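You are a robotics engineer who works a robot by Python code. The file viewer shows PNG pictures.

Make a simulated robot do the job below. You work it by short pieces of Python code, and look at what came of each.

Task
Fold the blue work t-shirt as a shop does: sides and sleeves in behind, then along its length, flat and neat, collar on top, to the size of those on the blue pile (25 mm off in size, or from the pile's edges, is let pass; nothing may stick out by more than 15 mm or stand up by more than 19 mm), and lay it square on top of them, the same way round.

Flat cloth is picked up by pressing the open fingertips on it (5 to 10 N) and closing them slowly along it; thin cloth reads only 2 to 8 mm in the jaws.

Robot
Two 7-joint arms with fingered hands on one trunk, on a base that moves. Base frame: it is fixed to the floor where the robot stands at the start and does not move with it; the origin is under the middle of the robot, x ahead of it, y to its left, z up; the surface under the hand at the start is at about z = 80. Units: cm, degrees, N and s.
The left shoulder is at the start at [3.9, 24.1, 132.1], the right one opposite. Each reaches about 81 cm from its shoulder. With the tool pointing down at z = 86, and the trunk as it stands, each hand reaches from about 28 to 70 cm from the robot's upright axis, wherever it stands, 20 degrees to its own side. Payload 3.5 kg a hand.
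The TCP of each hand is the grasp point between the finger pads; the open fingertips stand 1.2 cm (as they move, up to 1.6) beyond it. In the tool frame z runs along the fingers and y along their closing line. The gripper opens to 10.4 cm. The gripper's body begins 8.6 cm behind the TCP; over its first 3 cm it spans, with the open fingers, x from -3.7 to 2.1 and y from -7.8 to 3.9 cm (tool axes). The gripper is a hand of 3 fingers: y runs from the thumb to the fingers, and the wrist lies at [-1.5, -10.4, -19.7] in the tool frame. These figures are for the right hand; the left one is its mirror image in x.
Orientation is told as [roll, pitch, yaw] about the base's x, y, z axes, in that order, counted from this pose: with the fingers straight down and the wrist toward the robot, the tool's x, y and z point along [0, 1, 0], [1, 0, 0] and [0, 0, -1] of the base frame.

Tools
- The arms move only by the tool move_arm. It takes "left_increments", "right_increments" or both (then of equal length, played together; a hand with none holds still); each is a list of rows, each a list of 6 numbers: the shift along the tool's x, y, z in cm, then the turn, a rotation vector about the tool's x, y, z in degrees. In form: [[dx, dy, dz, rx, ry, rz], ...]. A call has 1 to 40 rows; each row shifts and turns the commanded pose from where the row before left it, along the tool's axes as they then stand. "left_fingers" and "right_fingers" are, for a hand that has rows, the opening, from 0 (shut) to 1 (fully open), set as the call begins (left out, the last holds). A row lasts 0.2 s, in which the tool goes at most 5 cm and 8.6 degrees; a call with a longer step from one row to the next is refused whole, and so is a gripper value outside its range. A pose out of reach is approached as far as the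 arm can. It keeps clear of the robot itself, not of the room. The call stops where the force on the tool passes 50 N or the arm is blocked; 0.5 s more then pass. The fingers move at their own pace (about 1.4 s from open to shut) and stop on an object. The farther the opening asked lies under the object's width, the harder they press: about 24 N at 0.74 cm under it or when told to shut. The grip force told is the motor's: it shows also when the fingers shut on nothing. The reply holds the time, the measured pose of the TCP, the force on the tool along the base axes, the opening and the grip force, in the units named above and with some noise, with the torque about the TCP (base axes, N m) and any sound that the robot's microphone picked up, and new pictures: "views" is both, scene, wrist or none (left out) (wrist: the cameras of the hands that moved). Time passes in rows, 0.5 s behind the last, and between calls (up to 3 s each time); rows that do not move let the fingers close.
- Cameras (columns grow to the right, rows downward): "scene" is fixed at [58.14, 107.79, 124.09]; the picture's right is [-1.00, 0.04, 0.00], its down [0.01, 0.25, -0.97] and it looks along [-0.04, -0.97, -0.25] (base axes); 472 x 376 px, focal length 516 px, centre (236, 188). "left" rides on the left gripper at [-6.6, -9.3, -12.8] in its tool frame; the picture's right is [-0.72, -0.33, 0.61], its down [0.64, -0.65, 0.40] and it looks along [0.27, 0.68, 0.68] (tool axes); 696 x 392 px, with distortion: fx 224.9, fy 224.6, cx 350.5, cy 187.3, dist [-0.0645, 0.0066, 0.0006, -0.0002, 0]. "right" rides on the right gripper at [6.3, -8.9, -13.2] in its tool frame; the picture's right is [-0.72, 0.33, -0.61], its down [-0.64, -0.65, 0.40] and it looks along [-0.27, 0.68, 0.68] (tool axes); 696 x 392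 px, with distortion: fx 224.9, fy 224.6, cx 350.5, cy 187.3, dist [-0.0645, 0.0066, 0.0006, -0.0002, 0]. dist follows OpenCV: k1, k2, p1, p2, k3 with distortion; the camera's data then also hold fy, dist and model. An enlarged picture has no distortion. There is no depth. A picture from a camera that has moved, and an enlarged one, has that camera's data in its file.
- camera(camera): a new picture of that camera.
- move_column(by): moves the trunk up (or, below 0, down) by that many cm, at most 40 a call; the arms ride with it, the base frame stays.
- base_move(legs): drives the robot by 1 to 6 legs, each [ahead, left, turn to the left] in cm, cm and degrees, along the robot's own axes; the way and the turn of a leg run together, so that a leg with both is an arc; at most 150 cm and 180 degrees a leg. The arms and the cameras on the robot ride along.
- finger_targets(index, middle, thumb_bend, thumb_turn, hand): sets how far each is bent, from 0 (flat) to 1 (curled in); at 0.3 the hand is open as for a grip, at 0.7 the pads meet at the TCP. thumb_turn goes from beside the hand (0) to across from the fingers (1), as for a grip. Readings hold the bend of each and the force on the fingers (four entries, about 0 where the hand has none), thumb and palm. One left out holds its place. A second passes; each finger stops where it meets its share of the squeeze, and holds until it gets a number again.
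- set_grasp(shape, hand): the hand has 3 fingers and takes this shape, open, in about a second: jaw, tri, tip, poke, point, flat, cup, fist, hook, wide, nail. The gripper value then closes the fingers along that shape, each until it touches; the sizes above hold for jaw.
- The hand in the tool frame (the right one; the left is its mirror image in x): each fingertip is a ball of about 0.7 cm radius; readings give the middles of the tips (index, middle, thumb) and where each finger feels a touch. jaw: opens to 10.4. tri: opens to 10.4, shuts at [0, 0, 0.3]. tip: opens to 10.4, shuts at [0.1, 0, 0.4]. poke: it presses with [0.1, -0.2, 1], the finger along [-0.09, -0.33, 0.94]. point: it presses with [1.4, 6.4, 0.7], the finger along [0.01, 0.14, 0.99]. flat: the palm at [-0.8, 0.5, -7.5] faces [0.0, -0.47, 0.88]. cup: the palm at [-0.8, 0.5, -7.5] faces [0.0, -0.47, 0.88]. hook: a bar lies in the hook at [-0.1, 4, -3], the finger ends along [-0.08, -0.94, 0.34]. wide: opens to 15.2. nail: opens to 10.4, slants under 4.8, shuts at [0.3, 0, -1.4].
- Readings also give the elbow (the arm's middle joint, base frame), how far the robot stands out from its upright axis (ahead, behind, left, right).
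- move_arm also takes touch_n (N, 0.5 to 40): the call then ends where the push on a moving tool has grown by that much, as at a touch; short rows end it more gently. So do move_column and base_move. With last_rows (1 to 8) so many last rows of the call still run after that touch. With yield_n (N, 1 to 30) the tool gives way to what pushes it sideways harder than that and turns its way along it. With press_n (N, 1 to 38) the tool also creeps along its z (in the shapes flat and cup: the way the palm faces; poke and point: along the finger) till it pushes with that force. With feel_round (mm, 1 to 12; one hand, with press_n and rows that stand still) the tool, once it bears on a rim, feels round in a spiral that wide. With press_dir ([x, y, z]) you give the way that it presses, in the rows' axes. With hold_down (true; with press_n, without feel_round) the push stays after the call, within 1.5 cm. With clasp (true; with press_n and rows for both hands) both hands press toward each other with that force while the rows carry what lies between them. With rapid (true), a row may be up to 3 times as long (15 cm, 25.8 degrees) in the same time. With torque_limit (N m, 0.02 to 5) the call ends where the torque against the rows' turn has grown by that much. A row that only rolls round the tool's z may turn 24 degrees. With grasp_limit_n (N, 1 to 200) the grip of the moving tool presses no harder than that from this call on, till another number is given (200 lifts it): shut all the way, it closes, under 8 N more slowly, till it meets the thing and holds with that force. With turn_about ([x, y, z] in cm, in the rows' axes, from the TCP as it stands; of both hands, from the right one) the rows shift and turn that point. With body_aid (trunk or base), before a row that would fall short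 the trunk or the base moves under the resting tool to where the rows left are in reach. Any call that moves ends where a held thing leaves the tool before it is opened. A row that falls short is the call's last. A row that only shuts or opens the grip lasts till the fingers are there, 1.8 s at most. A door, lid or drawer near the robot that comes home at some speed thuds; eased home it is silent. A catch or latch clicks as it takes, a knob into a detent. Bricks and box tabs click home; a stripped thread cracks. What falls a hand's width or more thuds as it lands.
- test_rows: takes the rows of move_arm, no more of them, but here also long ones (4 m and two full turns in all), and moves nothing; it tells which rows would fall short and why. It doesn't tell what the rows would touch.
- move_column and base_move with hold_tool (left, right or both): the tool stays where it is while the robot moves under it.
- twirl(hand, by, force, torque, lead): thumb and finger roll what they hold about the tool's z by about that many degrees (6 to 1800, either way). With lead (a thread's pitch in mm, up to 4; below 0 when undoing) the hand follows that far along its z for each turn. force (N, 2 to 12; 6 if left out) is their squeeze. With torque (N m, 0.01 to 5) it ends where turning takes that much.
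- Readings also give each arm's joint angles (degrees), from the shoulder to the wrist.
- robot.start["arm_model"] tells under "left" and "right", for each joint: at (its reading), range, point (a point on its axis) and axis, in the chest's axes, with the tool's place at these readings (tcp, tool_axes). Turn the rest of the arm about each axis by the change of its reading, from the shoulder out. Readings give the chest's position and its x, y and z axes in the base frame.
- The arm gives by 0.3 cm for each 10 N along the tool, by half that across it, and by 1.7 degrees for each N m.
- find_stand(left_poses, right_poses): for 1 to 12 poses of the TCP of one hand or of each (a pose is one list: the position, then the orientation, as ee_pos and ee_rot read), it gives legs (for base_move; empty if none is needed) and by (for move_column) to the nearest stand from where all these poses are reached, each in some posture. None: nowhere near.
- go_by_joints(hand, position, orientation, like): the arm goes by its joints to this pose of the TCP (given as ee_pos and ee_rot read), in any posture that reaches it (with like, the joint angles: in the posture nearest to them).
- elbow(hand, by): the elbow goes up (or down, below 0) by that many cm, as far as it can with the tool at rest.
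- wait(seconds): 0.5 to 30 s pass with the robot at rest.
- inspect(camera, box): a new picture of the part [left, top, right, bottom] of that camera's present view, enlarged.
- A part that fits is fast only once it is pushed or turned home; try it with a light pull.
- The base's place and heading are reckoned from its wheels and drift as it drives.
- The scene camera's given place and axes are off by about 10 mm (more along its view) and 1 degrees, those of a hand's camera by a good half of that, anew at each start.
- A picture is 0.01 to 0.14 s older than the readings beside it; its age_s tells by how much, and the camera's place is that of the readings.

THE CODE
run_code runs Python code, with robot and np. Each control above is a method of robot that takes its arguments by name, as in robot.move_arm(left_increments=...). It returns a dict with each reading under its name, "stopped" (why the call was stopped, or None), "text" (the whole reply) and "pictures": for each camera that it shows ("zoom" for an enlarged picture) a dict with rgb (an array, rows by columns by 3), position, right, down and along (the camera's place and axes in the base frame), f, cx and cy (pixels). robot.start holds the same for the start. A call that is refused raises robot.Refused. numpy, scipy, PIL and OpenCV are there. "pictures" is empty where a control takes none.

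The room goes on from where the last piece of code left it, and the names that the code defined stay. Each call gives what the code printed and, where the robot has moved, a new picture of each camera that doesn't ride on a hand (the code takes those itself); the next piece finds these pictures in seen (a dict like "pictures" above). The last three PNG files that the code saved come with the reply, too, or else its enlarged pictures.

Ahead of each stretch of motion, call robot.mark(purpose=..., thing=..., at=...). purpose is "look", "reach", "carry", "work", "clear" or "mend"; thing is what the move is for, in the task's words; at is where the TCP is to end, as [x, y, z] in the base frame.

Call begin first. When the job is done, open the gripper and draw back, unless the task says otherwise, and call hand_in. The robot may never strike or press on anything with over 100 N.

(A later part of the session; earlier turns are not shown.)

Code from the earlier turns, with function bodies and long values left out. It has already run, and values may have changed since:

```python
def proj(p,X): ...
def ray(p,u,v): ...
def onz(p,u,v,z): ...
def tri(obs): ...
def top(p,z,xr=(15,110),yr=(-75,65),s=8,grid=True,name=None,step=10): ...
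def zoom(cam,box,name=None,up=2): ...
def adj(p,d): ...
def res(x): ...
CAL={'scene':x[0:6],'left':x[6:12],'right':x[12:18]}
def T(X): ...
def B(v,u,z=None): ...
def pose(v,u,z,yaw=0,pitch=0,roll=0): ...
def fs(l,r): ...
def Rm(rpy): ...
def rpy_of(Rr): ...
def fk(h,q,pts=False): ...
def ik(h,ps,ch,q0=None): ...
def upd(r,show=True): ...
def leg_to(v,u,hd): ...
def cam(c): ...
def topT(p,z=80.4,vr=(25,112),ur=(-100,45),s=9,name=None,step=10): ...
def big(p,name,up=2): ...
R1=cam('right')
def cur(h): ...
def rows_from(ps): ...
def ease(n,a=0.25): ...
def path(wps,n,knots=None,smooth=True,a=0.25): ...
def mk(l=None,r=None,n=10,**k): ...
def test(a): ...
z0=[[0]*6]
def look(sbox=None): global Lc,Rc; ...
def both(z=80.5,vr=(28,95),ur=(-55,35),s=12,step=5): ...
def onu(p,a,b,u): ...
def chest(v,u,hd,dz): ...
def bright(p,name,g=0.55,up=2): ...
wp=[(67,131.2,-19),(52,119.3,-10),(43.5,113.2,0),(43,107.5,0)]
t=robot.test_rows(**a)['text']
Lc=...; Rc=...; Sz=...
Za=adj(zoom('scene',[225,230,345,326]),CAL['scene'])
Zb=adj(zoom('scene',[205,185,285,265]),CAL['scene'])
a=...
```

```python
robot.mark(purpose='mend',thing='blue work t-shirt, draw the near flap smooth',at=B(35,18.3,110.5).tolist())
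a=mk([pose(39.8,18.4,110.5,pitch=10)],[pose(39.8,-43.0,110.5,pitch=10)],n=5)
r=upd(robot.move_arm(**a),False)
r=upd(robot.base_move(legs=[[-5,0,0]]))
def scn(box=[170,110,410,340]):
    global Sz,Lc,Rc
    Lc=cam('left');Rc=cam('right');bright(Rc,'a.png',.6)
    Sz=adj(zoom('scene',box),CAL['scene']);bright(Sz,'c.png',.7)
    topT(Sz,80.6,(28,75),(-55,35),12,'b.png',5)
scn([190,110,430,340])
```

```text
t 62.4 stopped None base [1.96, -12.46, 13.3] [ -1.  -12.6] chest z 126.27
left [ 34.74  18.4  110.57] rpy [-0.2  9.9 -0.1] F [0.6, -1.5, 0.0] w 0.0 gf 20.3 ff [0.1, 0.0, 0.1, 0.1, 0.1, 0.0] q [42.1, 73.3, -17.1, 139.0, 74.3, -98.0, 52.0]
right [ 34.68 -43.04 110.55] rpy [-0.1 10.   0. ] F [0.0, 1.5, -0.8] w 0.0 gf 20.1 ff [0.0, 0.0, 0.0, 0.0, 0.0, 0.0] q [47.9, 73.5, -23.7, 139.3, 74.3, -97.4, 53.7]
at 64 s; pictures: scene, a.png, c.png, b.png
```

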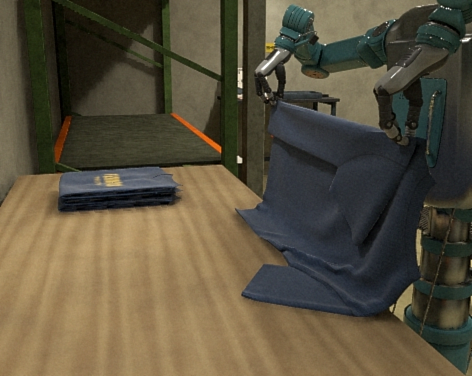

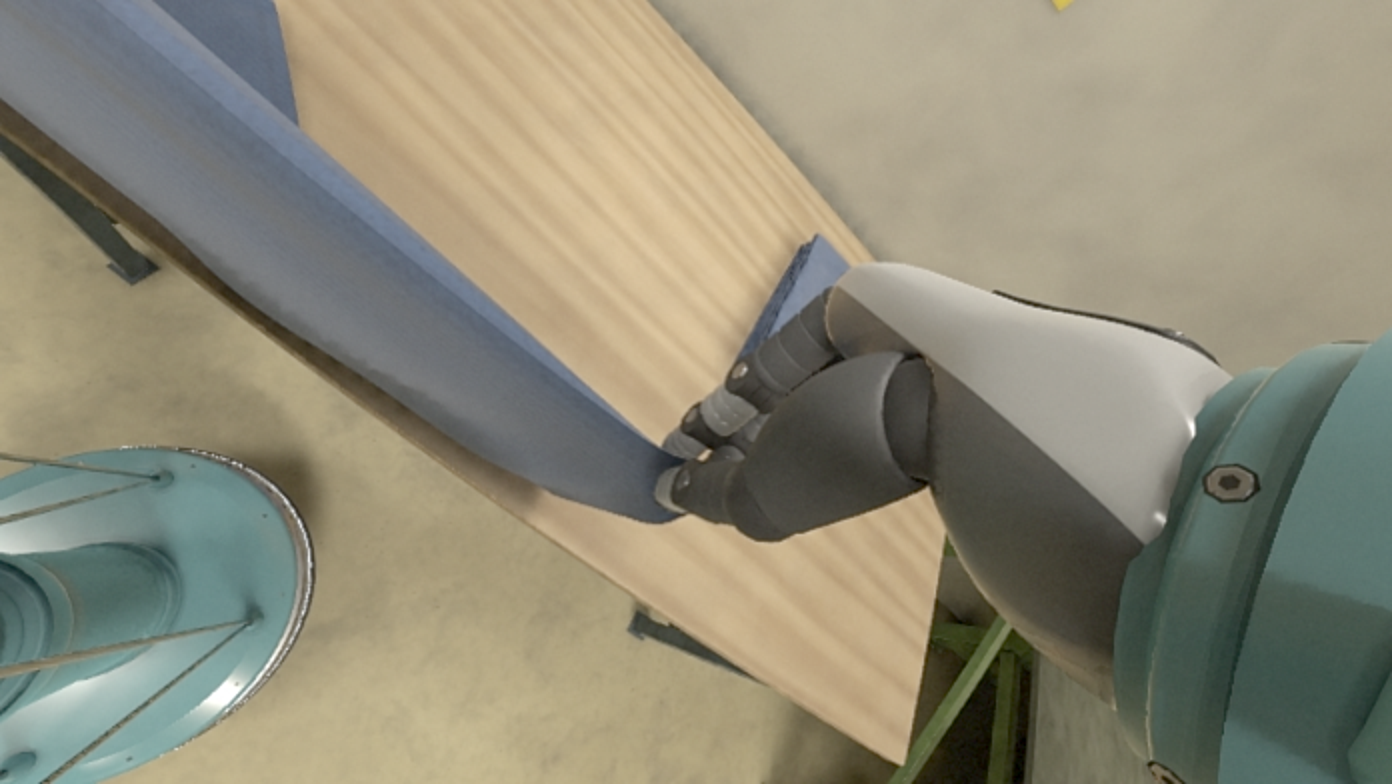

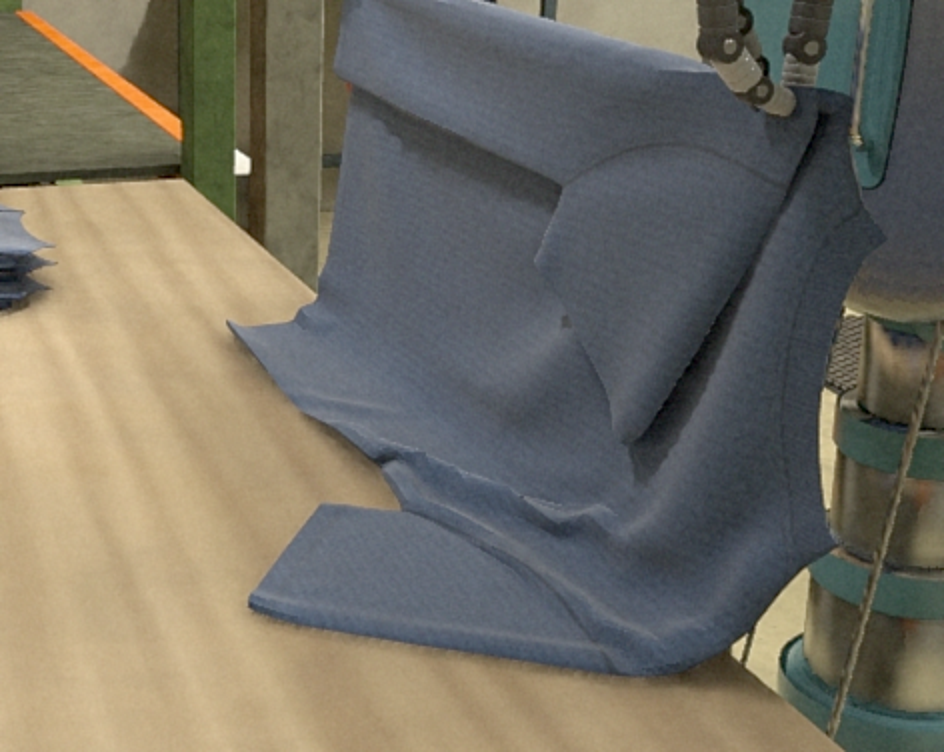

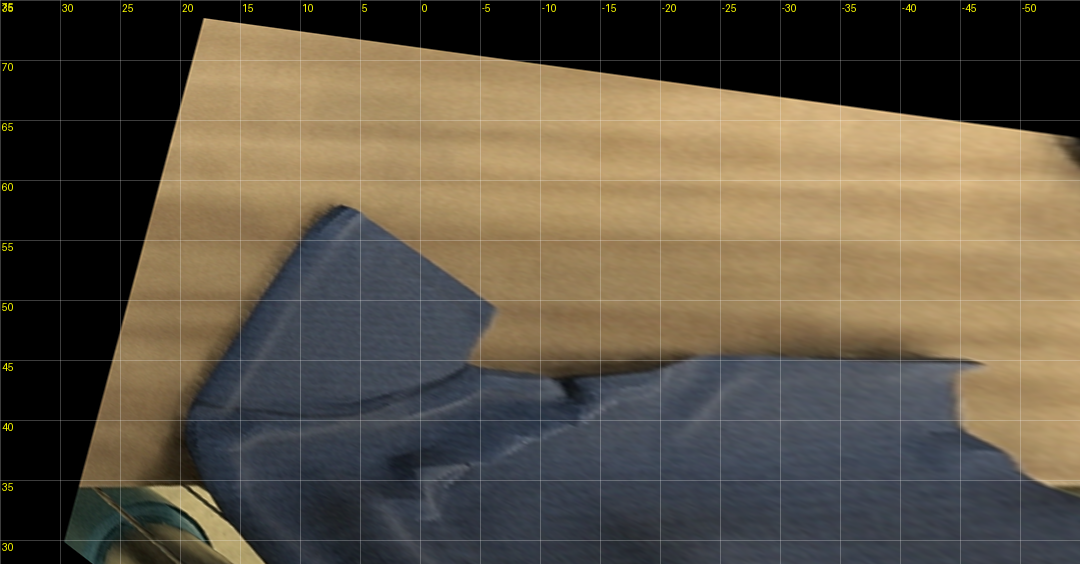

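```python
robot.mark(purpose='work',thing='blue work t-shirt, lay the body over with the far side and sleeve behind',at=B(61,18.3,82.8).tolist())
wp=[(34.8,106.5,8),(36.2,102.8,8),(43,95.5,10),(49.5,89.3,10)]
a=mk([pose(v,18.3,z,pitch=p) for v,z,p in wp],[pose(v,-42.9,z,pitch=p) for v,z,p in wp],n=20,a=0.15)
t=robot.test_rows(**a)['text'];print(t)
if t.startswith('every row'):
    r=upd(robot.move_arm(**a))
    scn([170,140,410,360]); bright(Lc,'b.png',.6)
```

```text
every row is in reach
left fingertips at the last pose, as now bent (base frame): [[44.2, 28.8, 88.8], [43.9, 30.4, 88.8], [42.6, 29.0, 89.1]]
right fingertips at the last pose, as now bent (base frame): [[58.2, -29.5, 88.8], [58.8, -31.3, 88.8], [57.0, -30.4, 89.1]]
t 68.4 stopped None base [1.94, -12.47, 13.3] [ -1.  -12.6] chest z 126.26
left [49.53 18.29 89.25] rpy [ 0.  10.1  0. ] F [0.1, -1.2, 0.0] w 0.0 gf 19.4 ff [0.0, 0.1, 0.1, 0.0, 0.0, 0.0] q [36.7, 47.0, -37.4, 98.2, 40.9, -74.1, 32.5]
right [ 49.54 -42.88  89.2 ] rpy [-0.1 10.  -0.1] F [-0.5, 1.4, -0.2] w 0.0 gf 19.8 ff [0.1, 0.1, 0.0, 0.0, 0.0, 0.0] q [39.6, 48.0, -42.4, 98.4, 41.6, -72.8, 35.4]
at 69 s; pictures: scene, a.png, c.png, b.png
```

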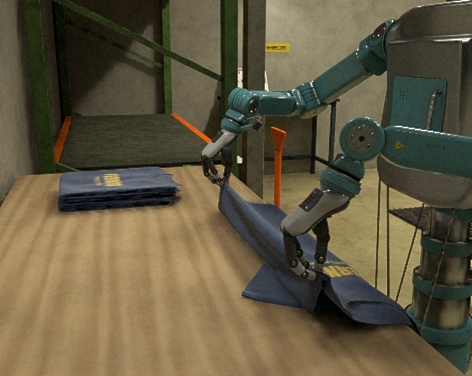

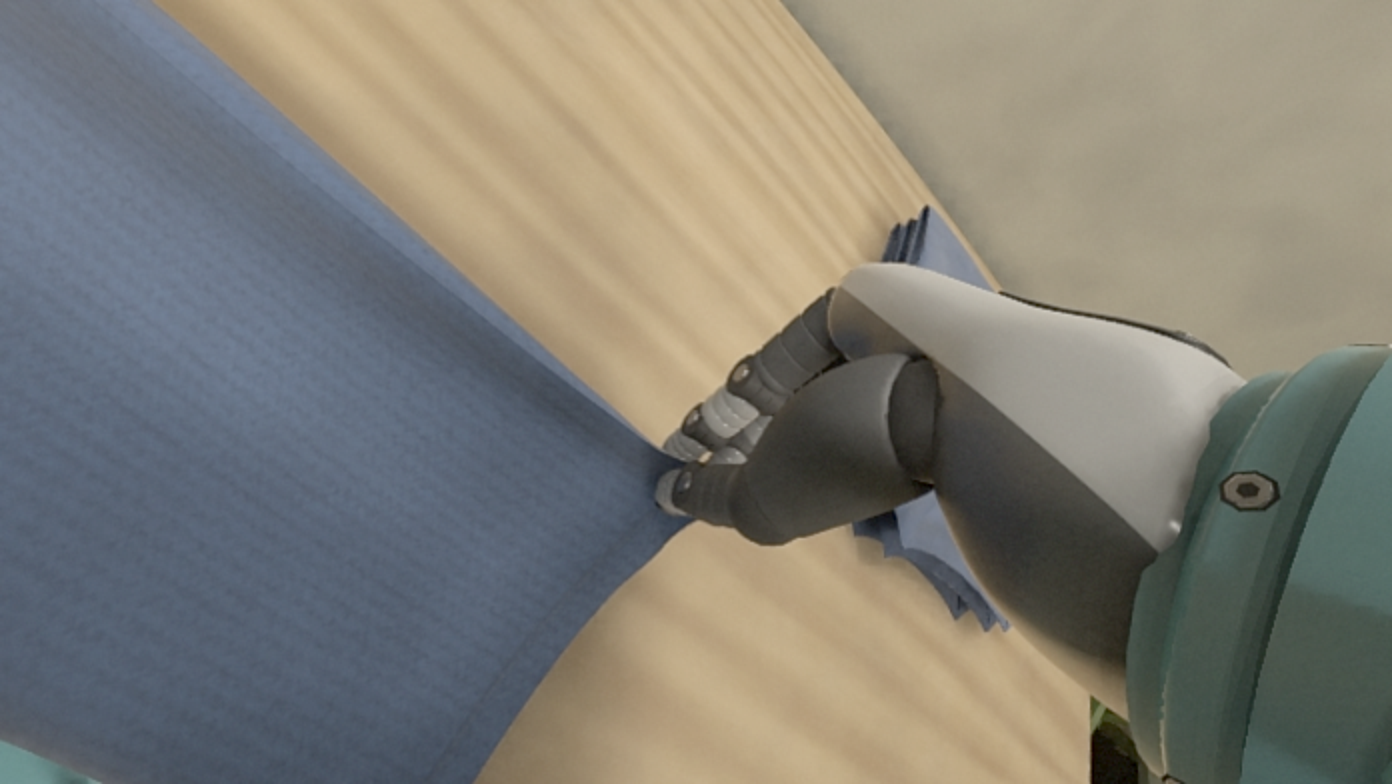

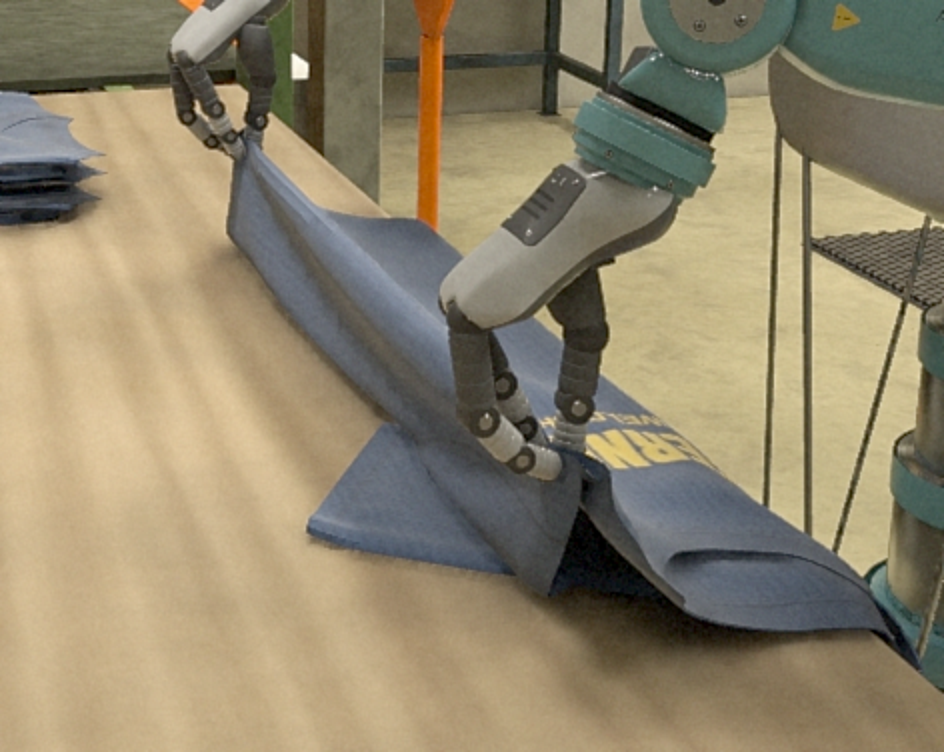

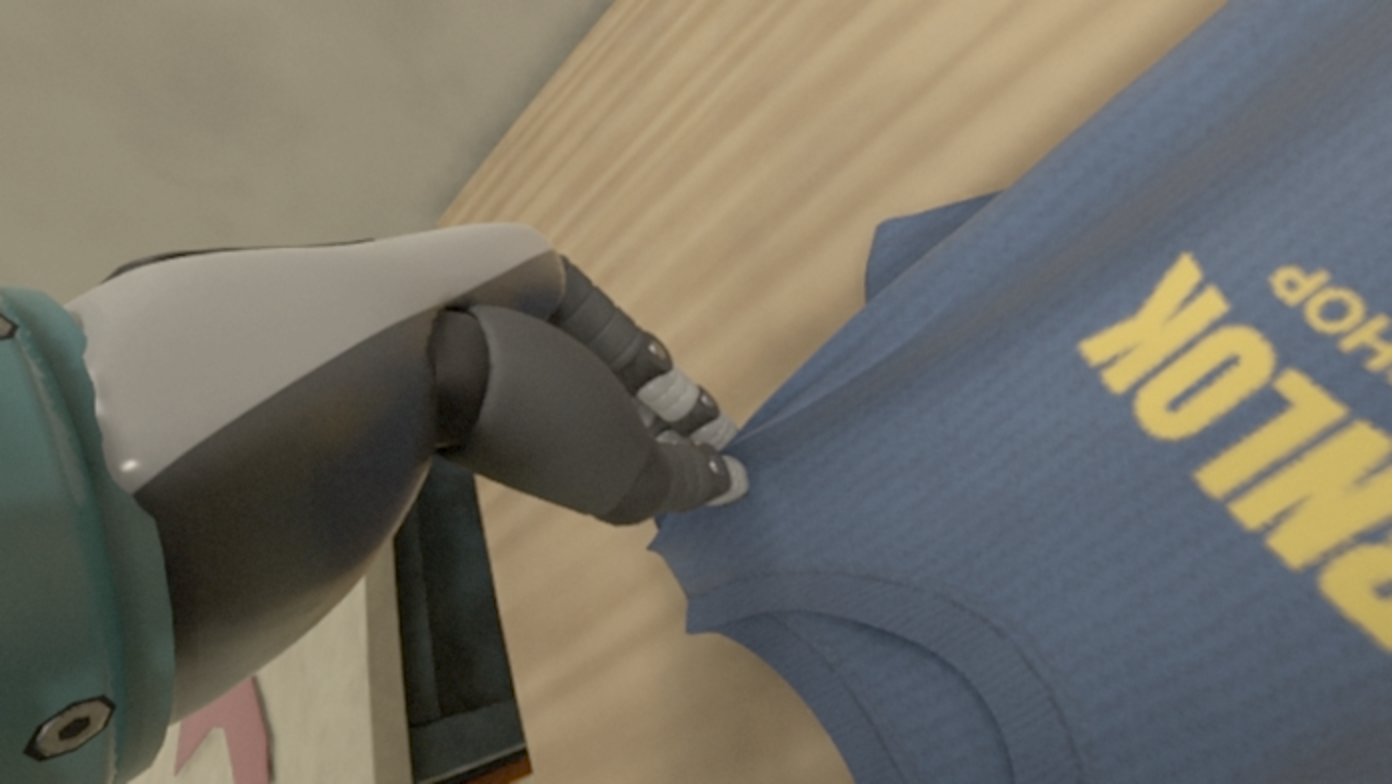

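```python
wp=[(55,85.5,12),(60.7,83.2,13)]
a=mk([pose(v,18.3,z,pitch=p) for v,z,p in wp],[pose(v,-42.9,z,pitch=p) for v,z,p in wp],n=12,a=0.2)
t=robot.test_rows(**a)['text'];print(t)
if t.startswith('every row'):
    r=upd(robot.move_arm(**a))
    scn([170,140,430,360]); bright(Lc,'a.png',.6)
    topT(Sz,81.5,(25,75),(-55,35),12,'b.png',5)
```

```text
every row is in reach
left fingertips at the last pose, as now bent (base frame): [[55.1, 31.4, 82.8], [54.8, 33.0, 82.7], [53.5, 31.6, 83.1]]
right fingertips at the last pose, as now bent (base frame): [[69.0, -26.9, 82.8], [69.6, -28.7, 82.8], [67.8, -27.8, 83.1]]
t 71.5 stopped None base [1.94, -12.47, 13.3] [ -1.  -12.6] chest z 126.26
left [60.71 18.2  83.19] rpy [ 0.  12.9 -0.1] F [-0.2, -1.4, 0.2] w 0.0 gf 20.4 ff [0.1, 0.0, 0.0, 0.0, 0.0, 0.0] q [55.6, 24.2, -41.9, 46.1, 41.3, -59.9, 10.4]
right [ 60.71 -42.82  83.23] rpy [ 0.2 12.9 -0.1] F [-0.2, 1.4, -0.1] w 0.0 gf 19.9 ff [0.0, 0.0, 0.0, 0.0, 0.0, 0.0] q [56.8, 24.4, -45.7, 46.1, 43.5, -59.1, 12.2]
at 72 s; pictures: scene, c.png, a.png, b.png
```

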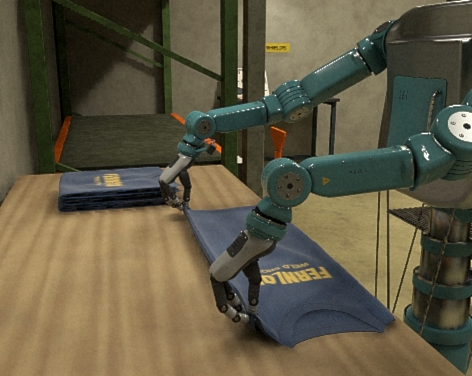

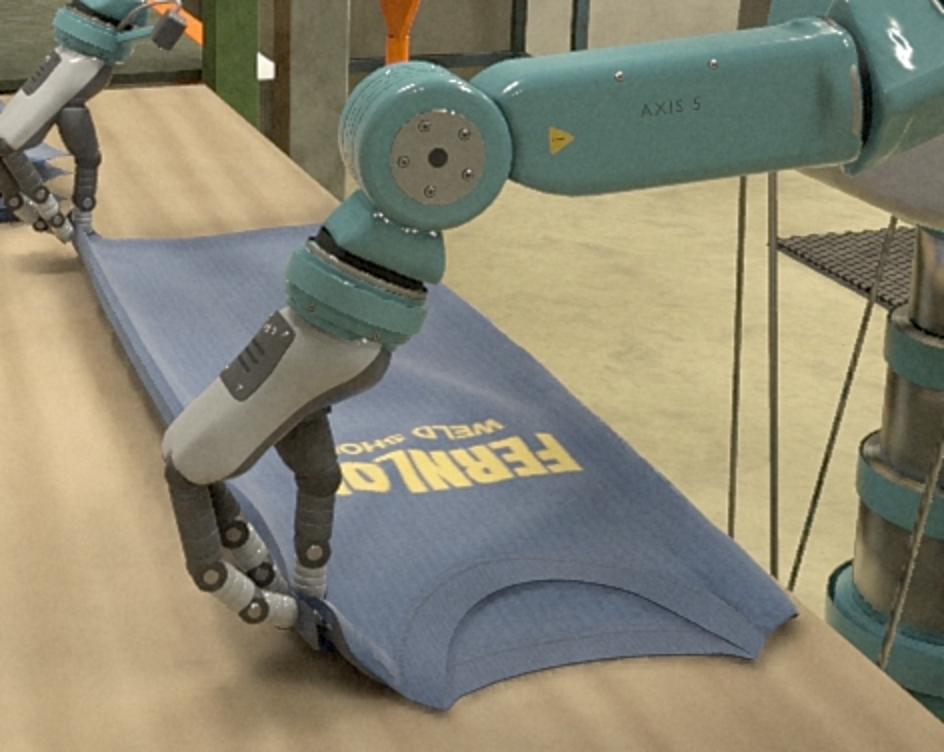

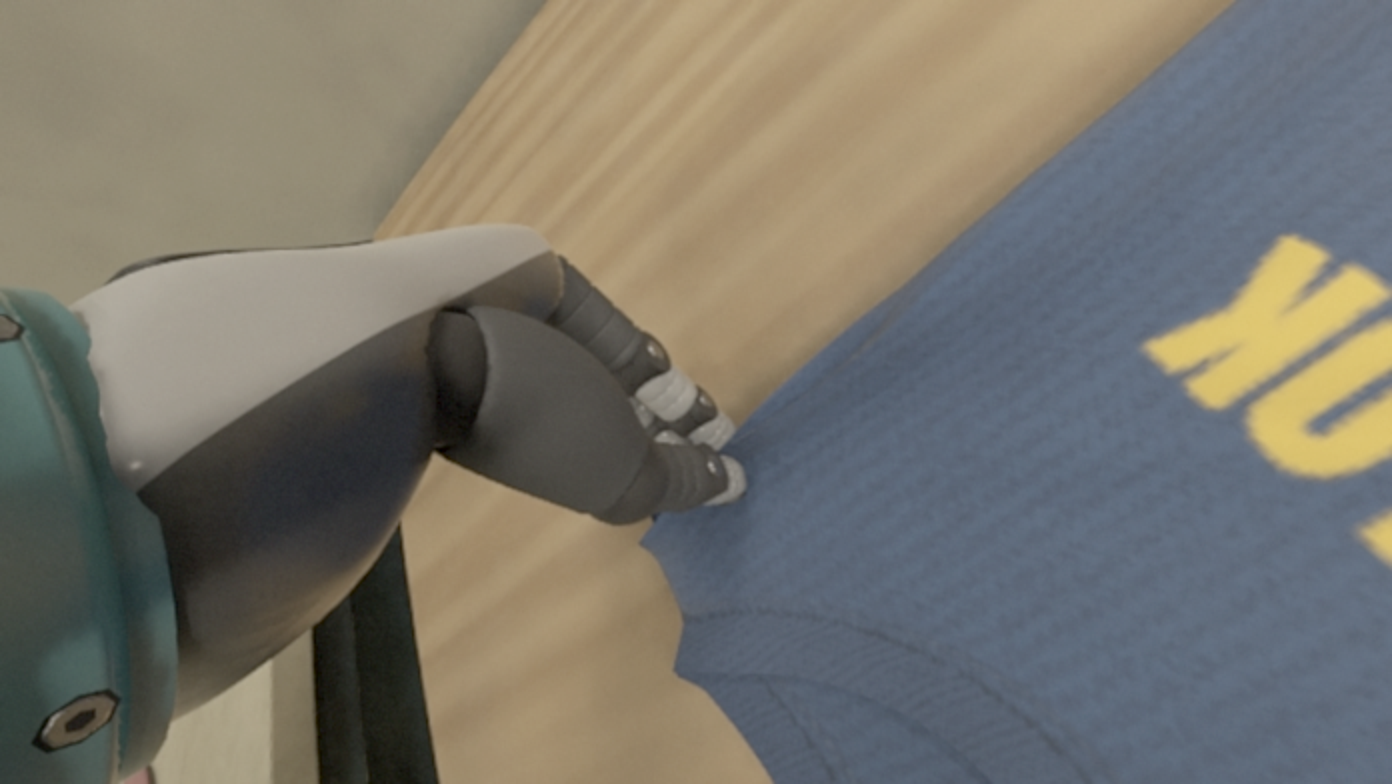

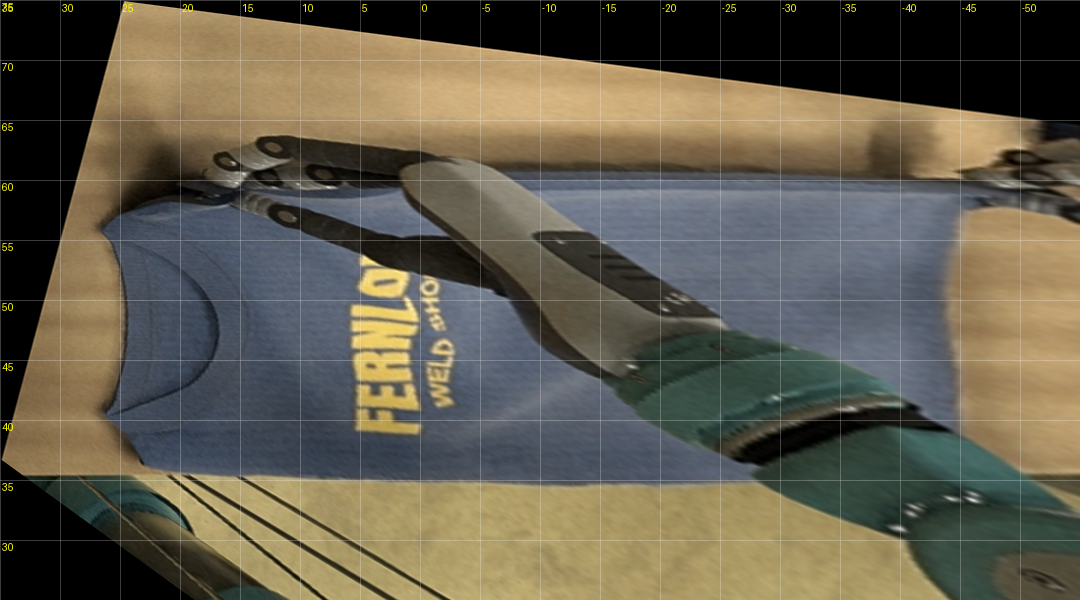

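```python
a=mk([pose(63.3,18.3,82.8,pitch=9)],[pose(63.0,-42.9,82.8,pitch=9)],n=6)
t=robot.test_rows(**a)['text'];print(t)
if t.startswith('every row'):
    r=upd(robot.move_arm(**a))
    scn([170,140,430,360]); bright(Rc,'a.png',.6)
    topT(Sz,81.5,(25,75),(-55,35),12,'b.png',5)
```

```text
every row is in reach
left fingertips at the last pose, as now bent (base frame): [[57.6, 32.1, 82.4], [57.3, 33.7, 82.4], [56.0, 32.3, 82.6]]
right fingertips at the last pose, as now bent (base frame): [[71.3, -26.4, 82.4], [71.9, -28.2, 82.4], [70.1, -27.3, 82.6]]
t 73.5 stopped None base [1.94, -12.47, 13.4] [ -1.  -12.6] chest z 126.26
left [63.29 18.36 82.78] rpy [0.1 9.3 0.1] F [-0.2, -1.5, 0.1] w 0.0 gf 19.9 ff [0.0, 0.1, 0.0, 0.0, 0.0, 0.0] q [59.2, 19.9, -41.3, 34.8, 41.4, -52.1, 5.6]
right [ 63.06 -42.9   82.85] rpy [0.  9.1 0.2] F [-0.2, 1.3, -0.5] w 0.0 gf 20.4 ff [0.0, 0.0, 0.0, 0.0, 0.0, 0.0] q [59.2, 20.9, -45.2, 37.3, 43.3, -52.1, 8.2]
at 74 s; pictures: scene, c.png, a.png, b.png
```

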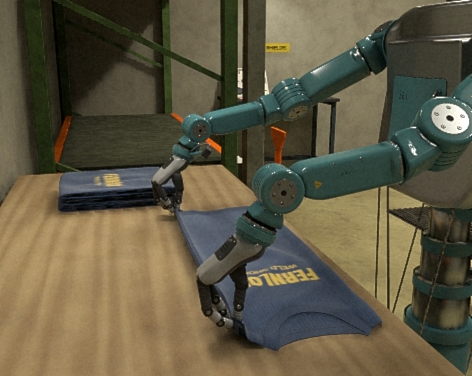

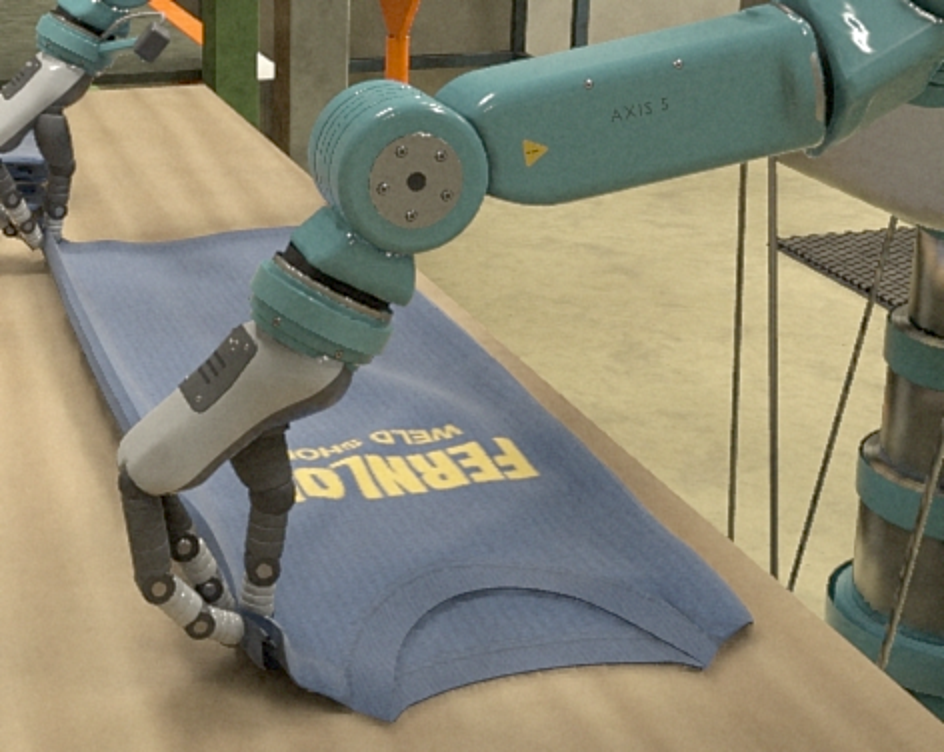

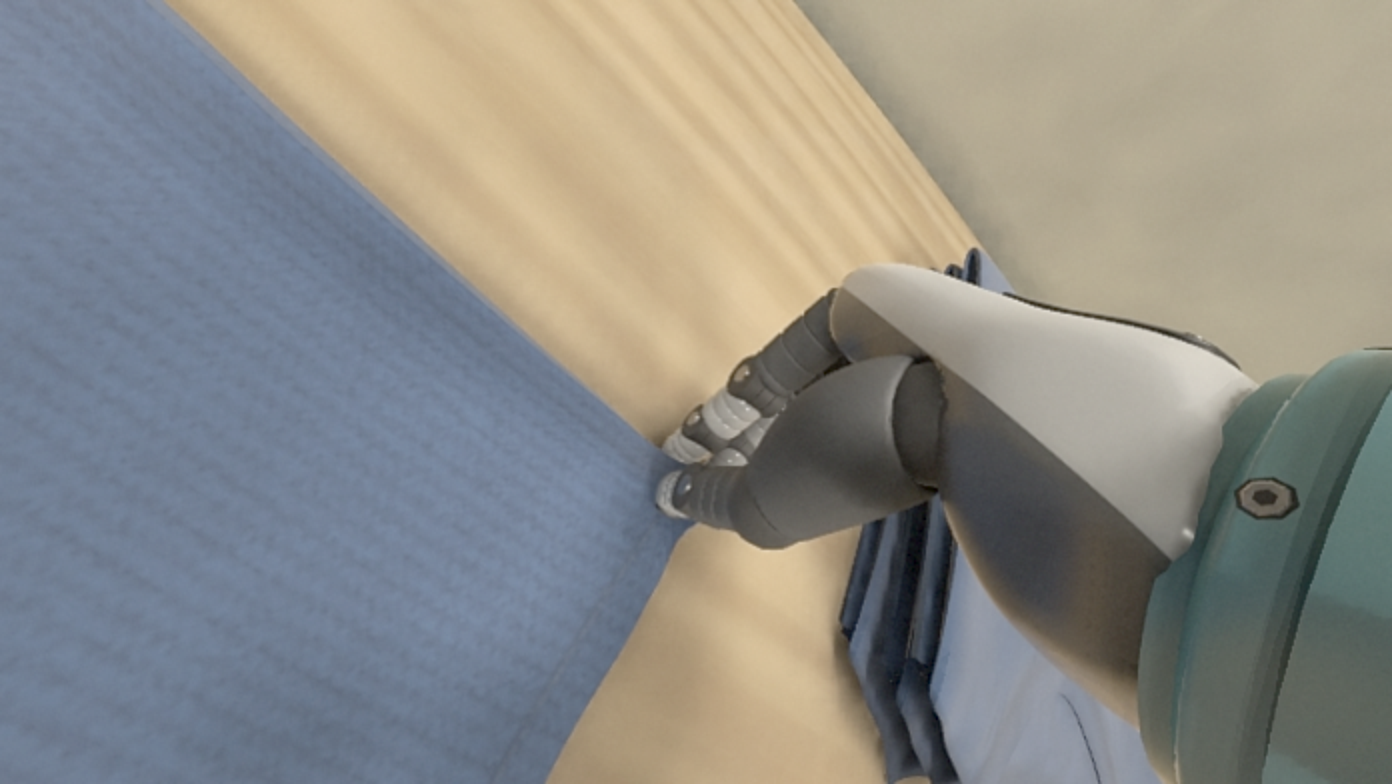

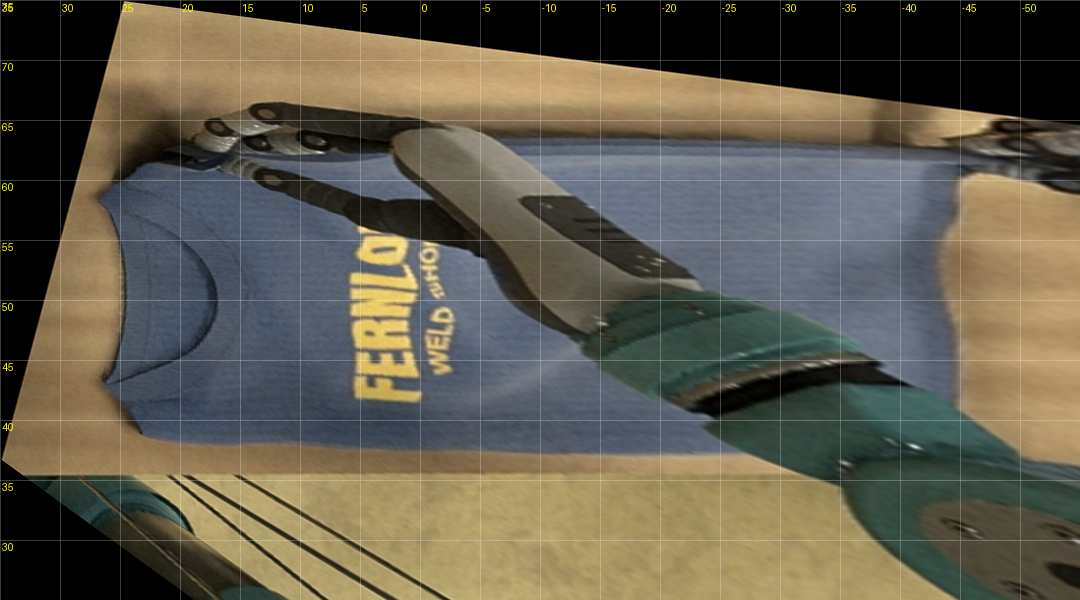

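```python
robot.mark(purpose='clear',thing='blue work t-shirt, far fold',at=B(52,14,100).tolist())
r=upd(robot.move_arm(left_increments=z0*3,right_increments=z0*3,left_fingers=0.4,right_fingers=0.4),False)
a=mk([pose(63,18.3,87,pitch=7),pose(53,13,101)],[pose(62.8,-42.9,87,pitch=7),pose(50,-35,101)],n=11)
r=upd(robot.move_arm(**a))
Lc=cam('left');Rc=cam('right')
both(81.3,(28,75),(-55,35),13); Sz=adj(zoom('scene',[165,170,405,362]),CAL['scene']);bright(Sz,'c.png',.8)
```

```text
t 77.8 stopped None base [1.94, -12.47, 13.3] [ -1.  -12.6] chest z 126.28
left [ 52.94  13.03 100.99] rpy [-0.2  0.   0.1] F [0.4, 0.4, -0.5] w 4.14 gf 0.0 ff [0.0, 0.1, 0.1, 0.0, 0.0, 0.0] q [47.9, 42.7, -36.5, 108.1, 37.2, -85.7, 39.3]
right [ 49.94 -35.01 100.98] rpy [-0.1 -0.2 -0.2] F [0.4, -0.8, -0.8] w 4.11 gf 0.2 ff [0.0, 0.0, 0.0, 0.0, 0.0, 0.0] q [49.2, 43.2, -42.5, 115.9, 35.6, -89.1, 47.9]
at 78 s; pictures: scene, a.png, b.png, c.png
```

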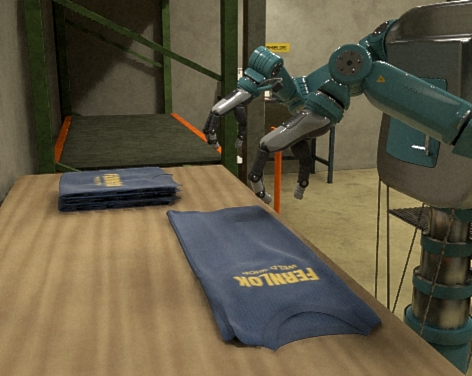

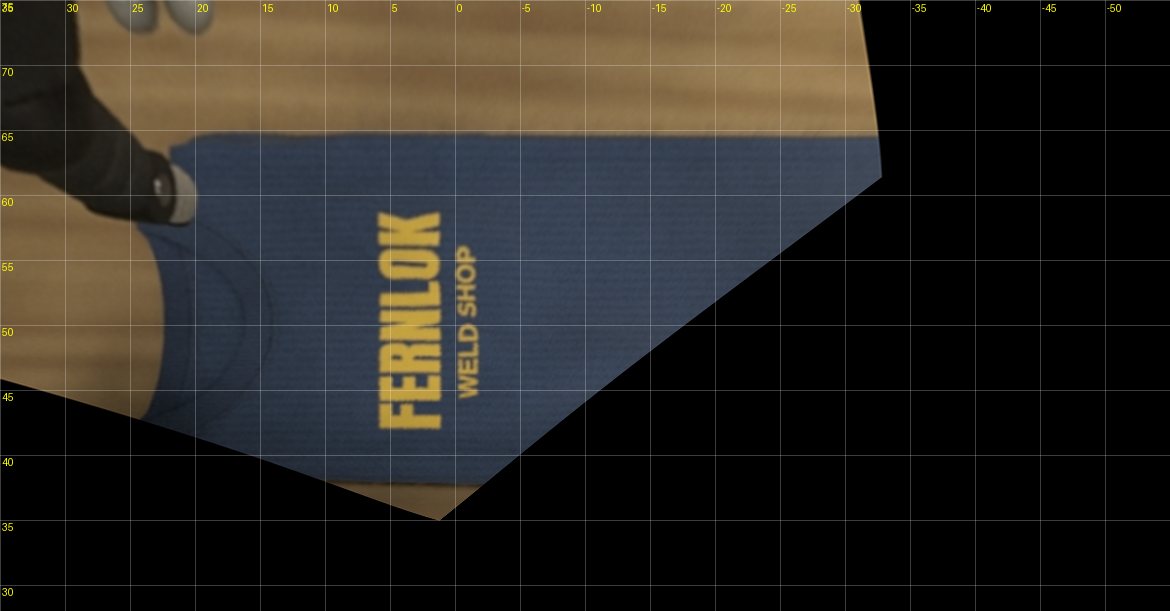

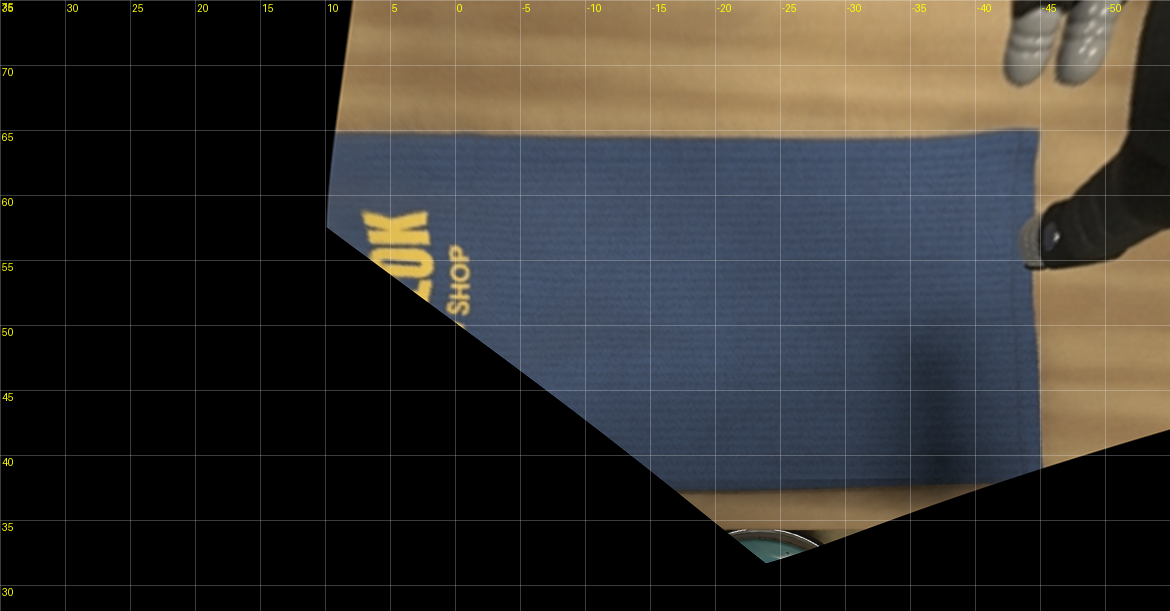

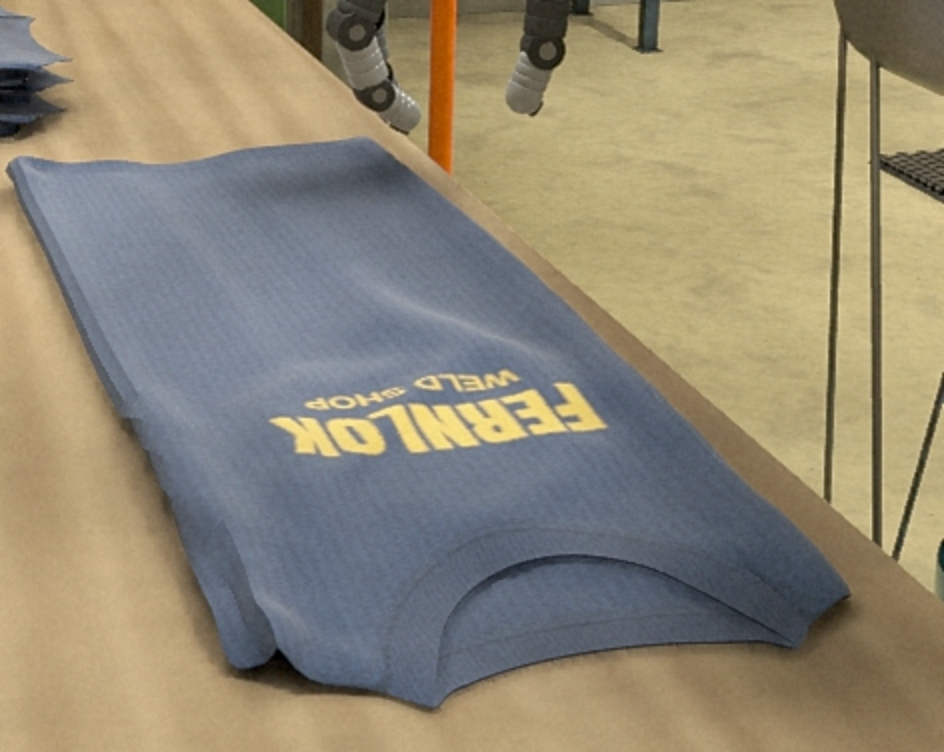

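```python
Za=adj(zoom('scene',[200,285,290,357]),CAL['scene']);bright(Za,'a.png',.7)
pc=proj(Lc,B(62,17,82)); print(pc)
Zb=adj(zoom('left',[int(pc[0]-60),int(pc[1]-70),int(pc[0]+90),int(pc[1]+40)]),CAL['left']);bright(Zb,'b.png',.6)
pc=proj(Rc,B(55,-15,82)); print(pc)
bright(Rc,'c.png',.7)
for a_,b_ in [(8,165),(20,157),(165,166),(365,138)]: print(onu(Sz,a_/2,b_/2,-45).round(1))
print(onu(Sz,850/2,597/2,22).round(1),onu(Sz,242/2,669/2,20.5).round(1),onu(Sz,275/2,645/2,21.7).round(1))
```

```text
[386.41971195 233.20552201]
[155.79922389 145.26480194]
[ 64.6 -45.   81.5]
[ 63.8 -45.   82. ]
[ 53.4 -45.   80.5]
[ 38.5 -45.   81.5]
[38.1 22.  80.6] [64.4 20.5 80.4] [63.4 21.7 82. ]
at 78 s; pictures: a.png, b.png, c.png
```

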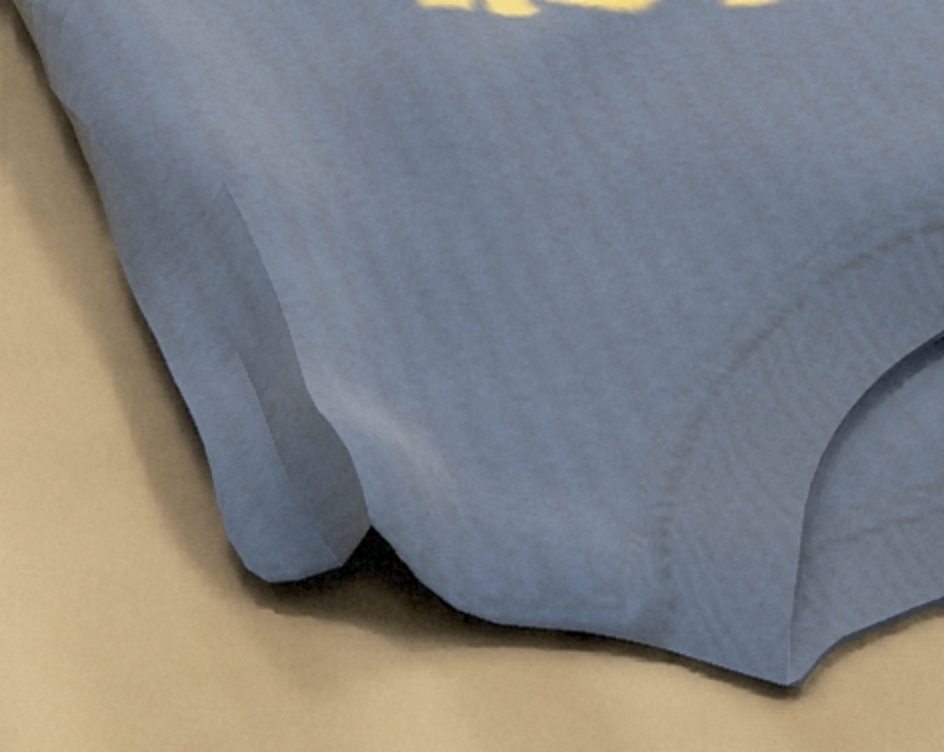

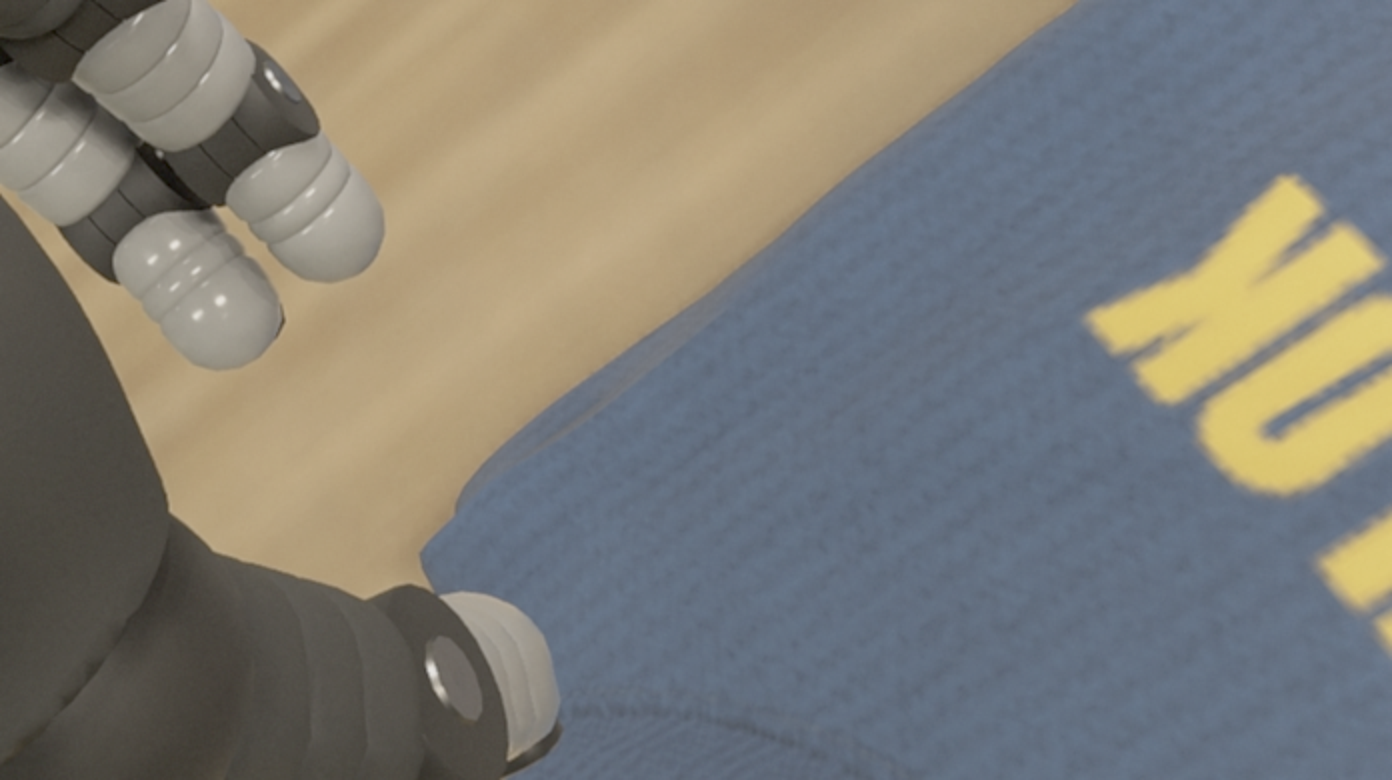

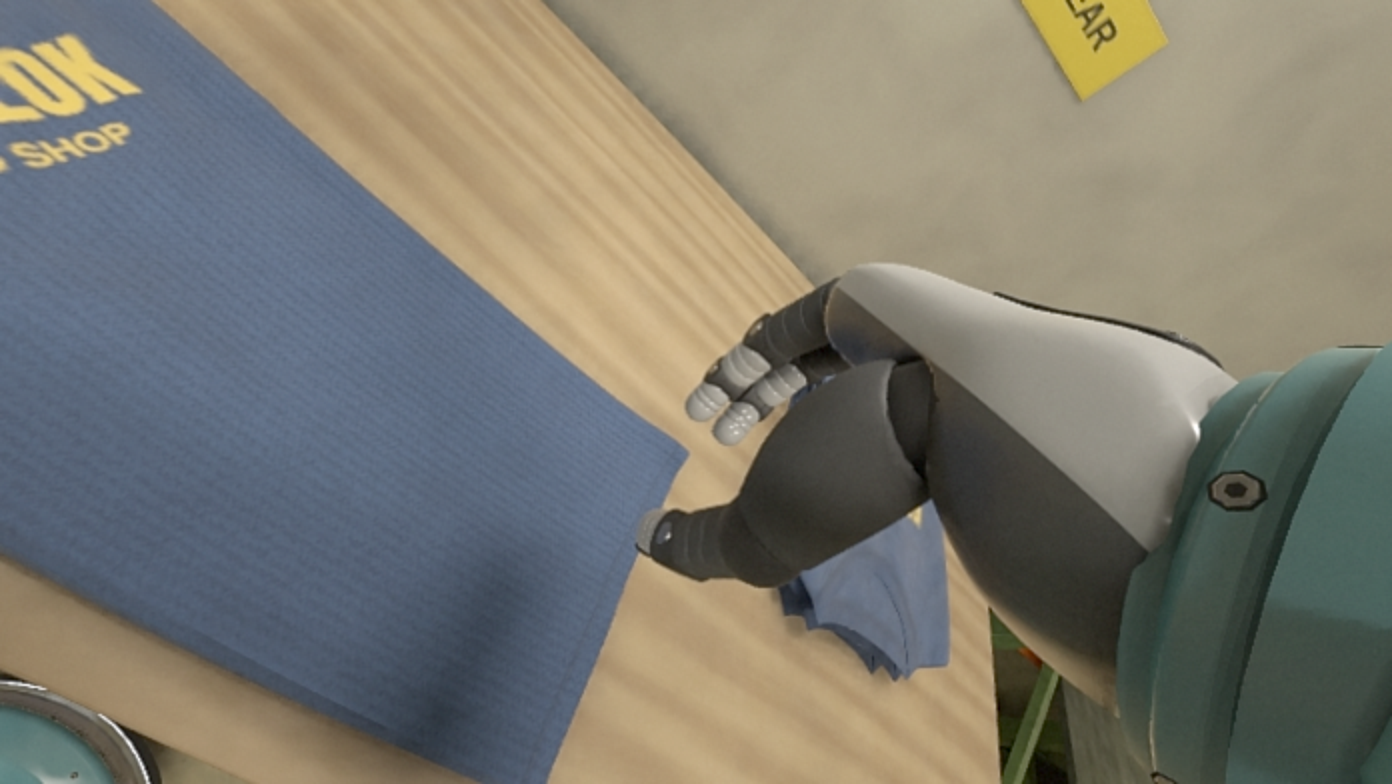

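```python
im=topT(Rc,0,(-60,120),(-220,40),4.5,'a.png',20)
im=topT(R1,0,(-60,120),(-220,40),4.5,'b.png',20)
Sf=cam('scene')
Zp=adj(zoom('scene',[190,0,330,230]),CAL['scene']);bright(Zp,'c.png',.8)
for n,(a_,b_) in {'green post L':(222,100),'green post R':(238,100),'grey col L':(245,150),'grey col R':(262,150),'pole':(278,170)}.items():
    print(n,[onu(Sf,a_,b_,u).round(0).tolist() for u in (-110,-130,-160,-200)])
```

```text
green post L [[33.0, -110.0, 105.0], [28.0, -130.0, 104.0], [21.0, -160.0, 101.0], [11.0, -200.0, 97.0]]
green post R [[26.0, -110.0, 105.0], [21.0, -130.0, 103.0], [13.0, -160.0, 101.0], [1.0, -200.0, 97.0]]
grey col L [[23.0, -110.0, 85.0], [17.0, -130.0, 81.0], [9.0, -160.0, 75.0], [-3.0, -200.0, 67.0]]
grey col R [[16.0, -110.0, 85.0], [9.0, -130.0, 81.0], [-0.0, -160.0, 75.0], [-14.0, -200.0, 67.0]]
pole [[9.0, -110.0, 76.0], [1.0, -130.0, 71.0], [-10.0, -160.0, 64.0], [-24.0, -200.0, 54.0]]
at 78 s; pictures: a.png, b.png, c.png
```

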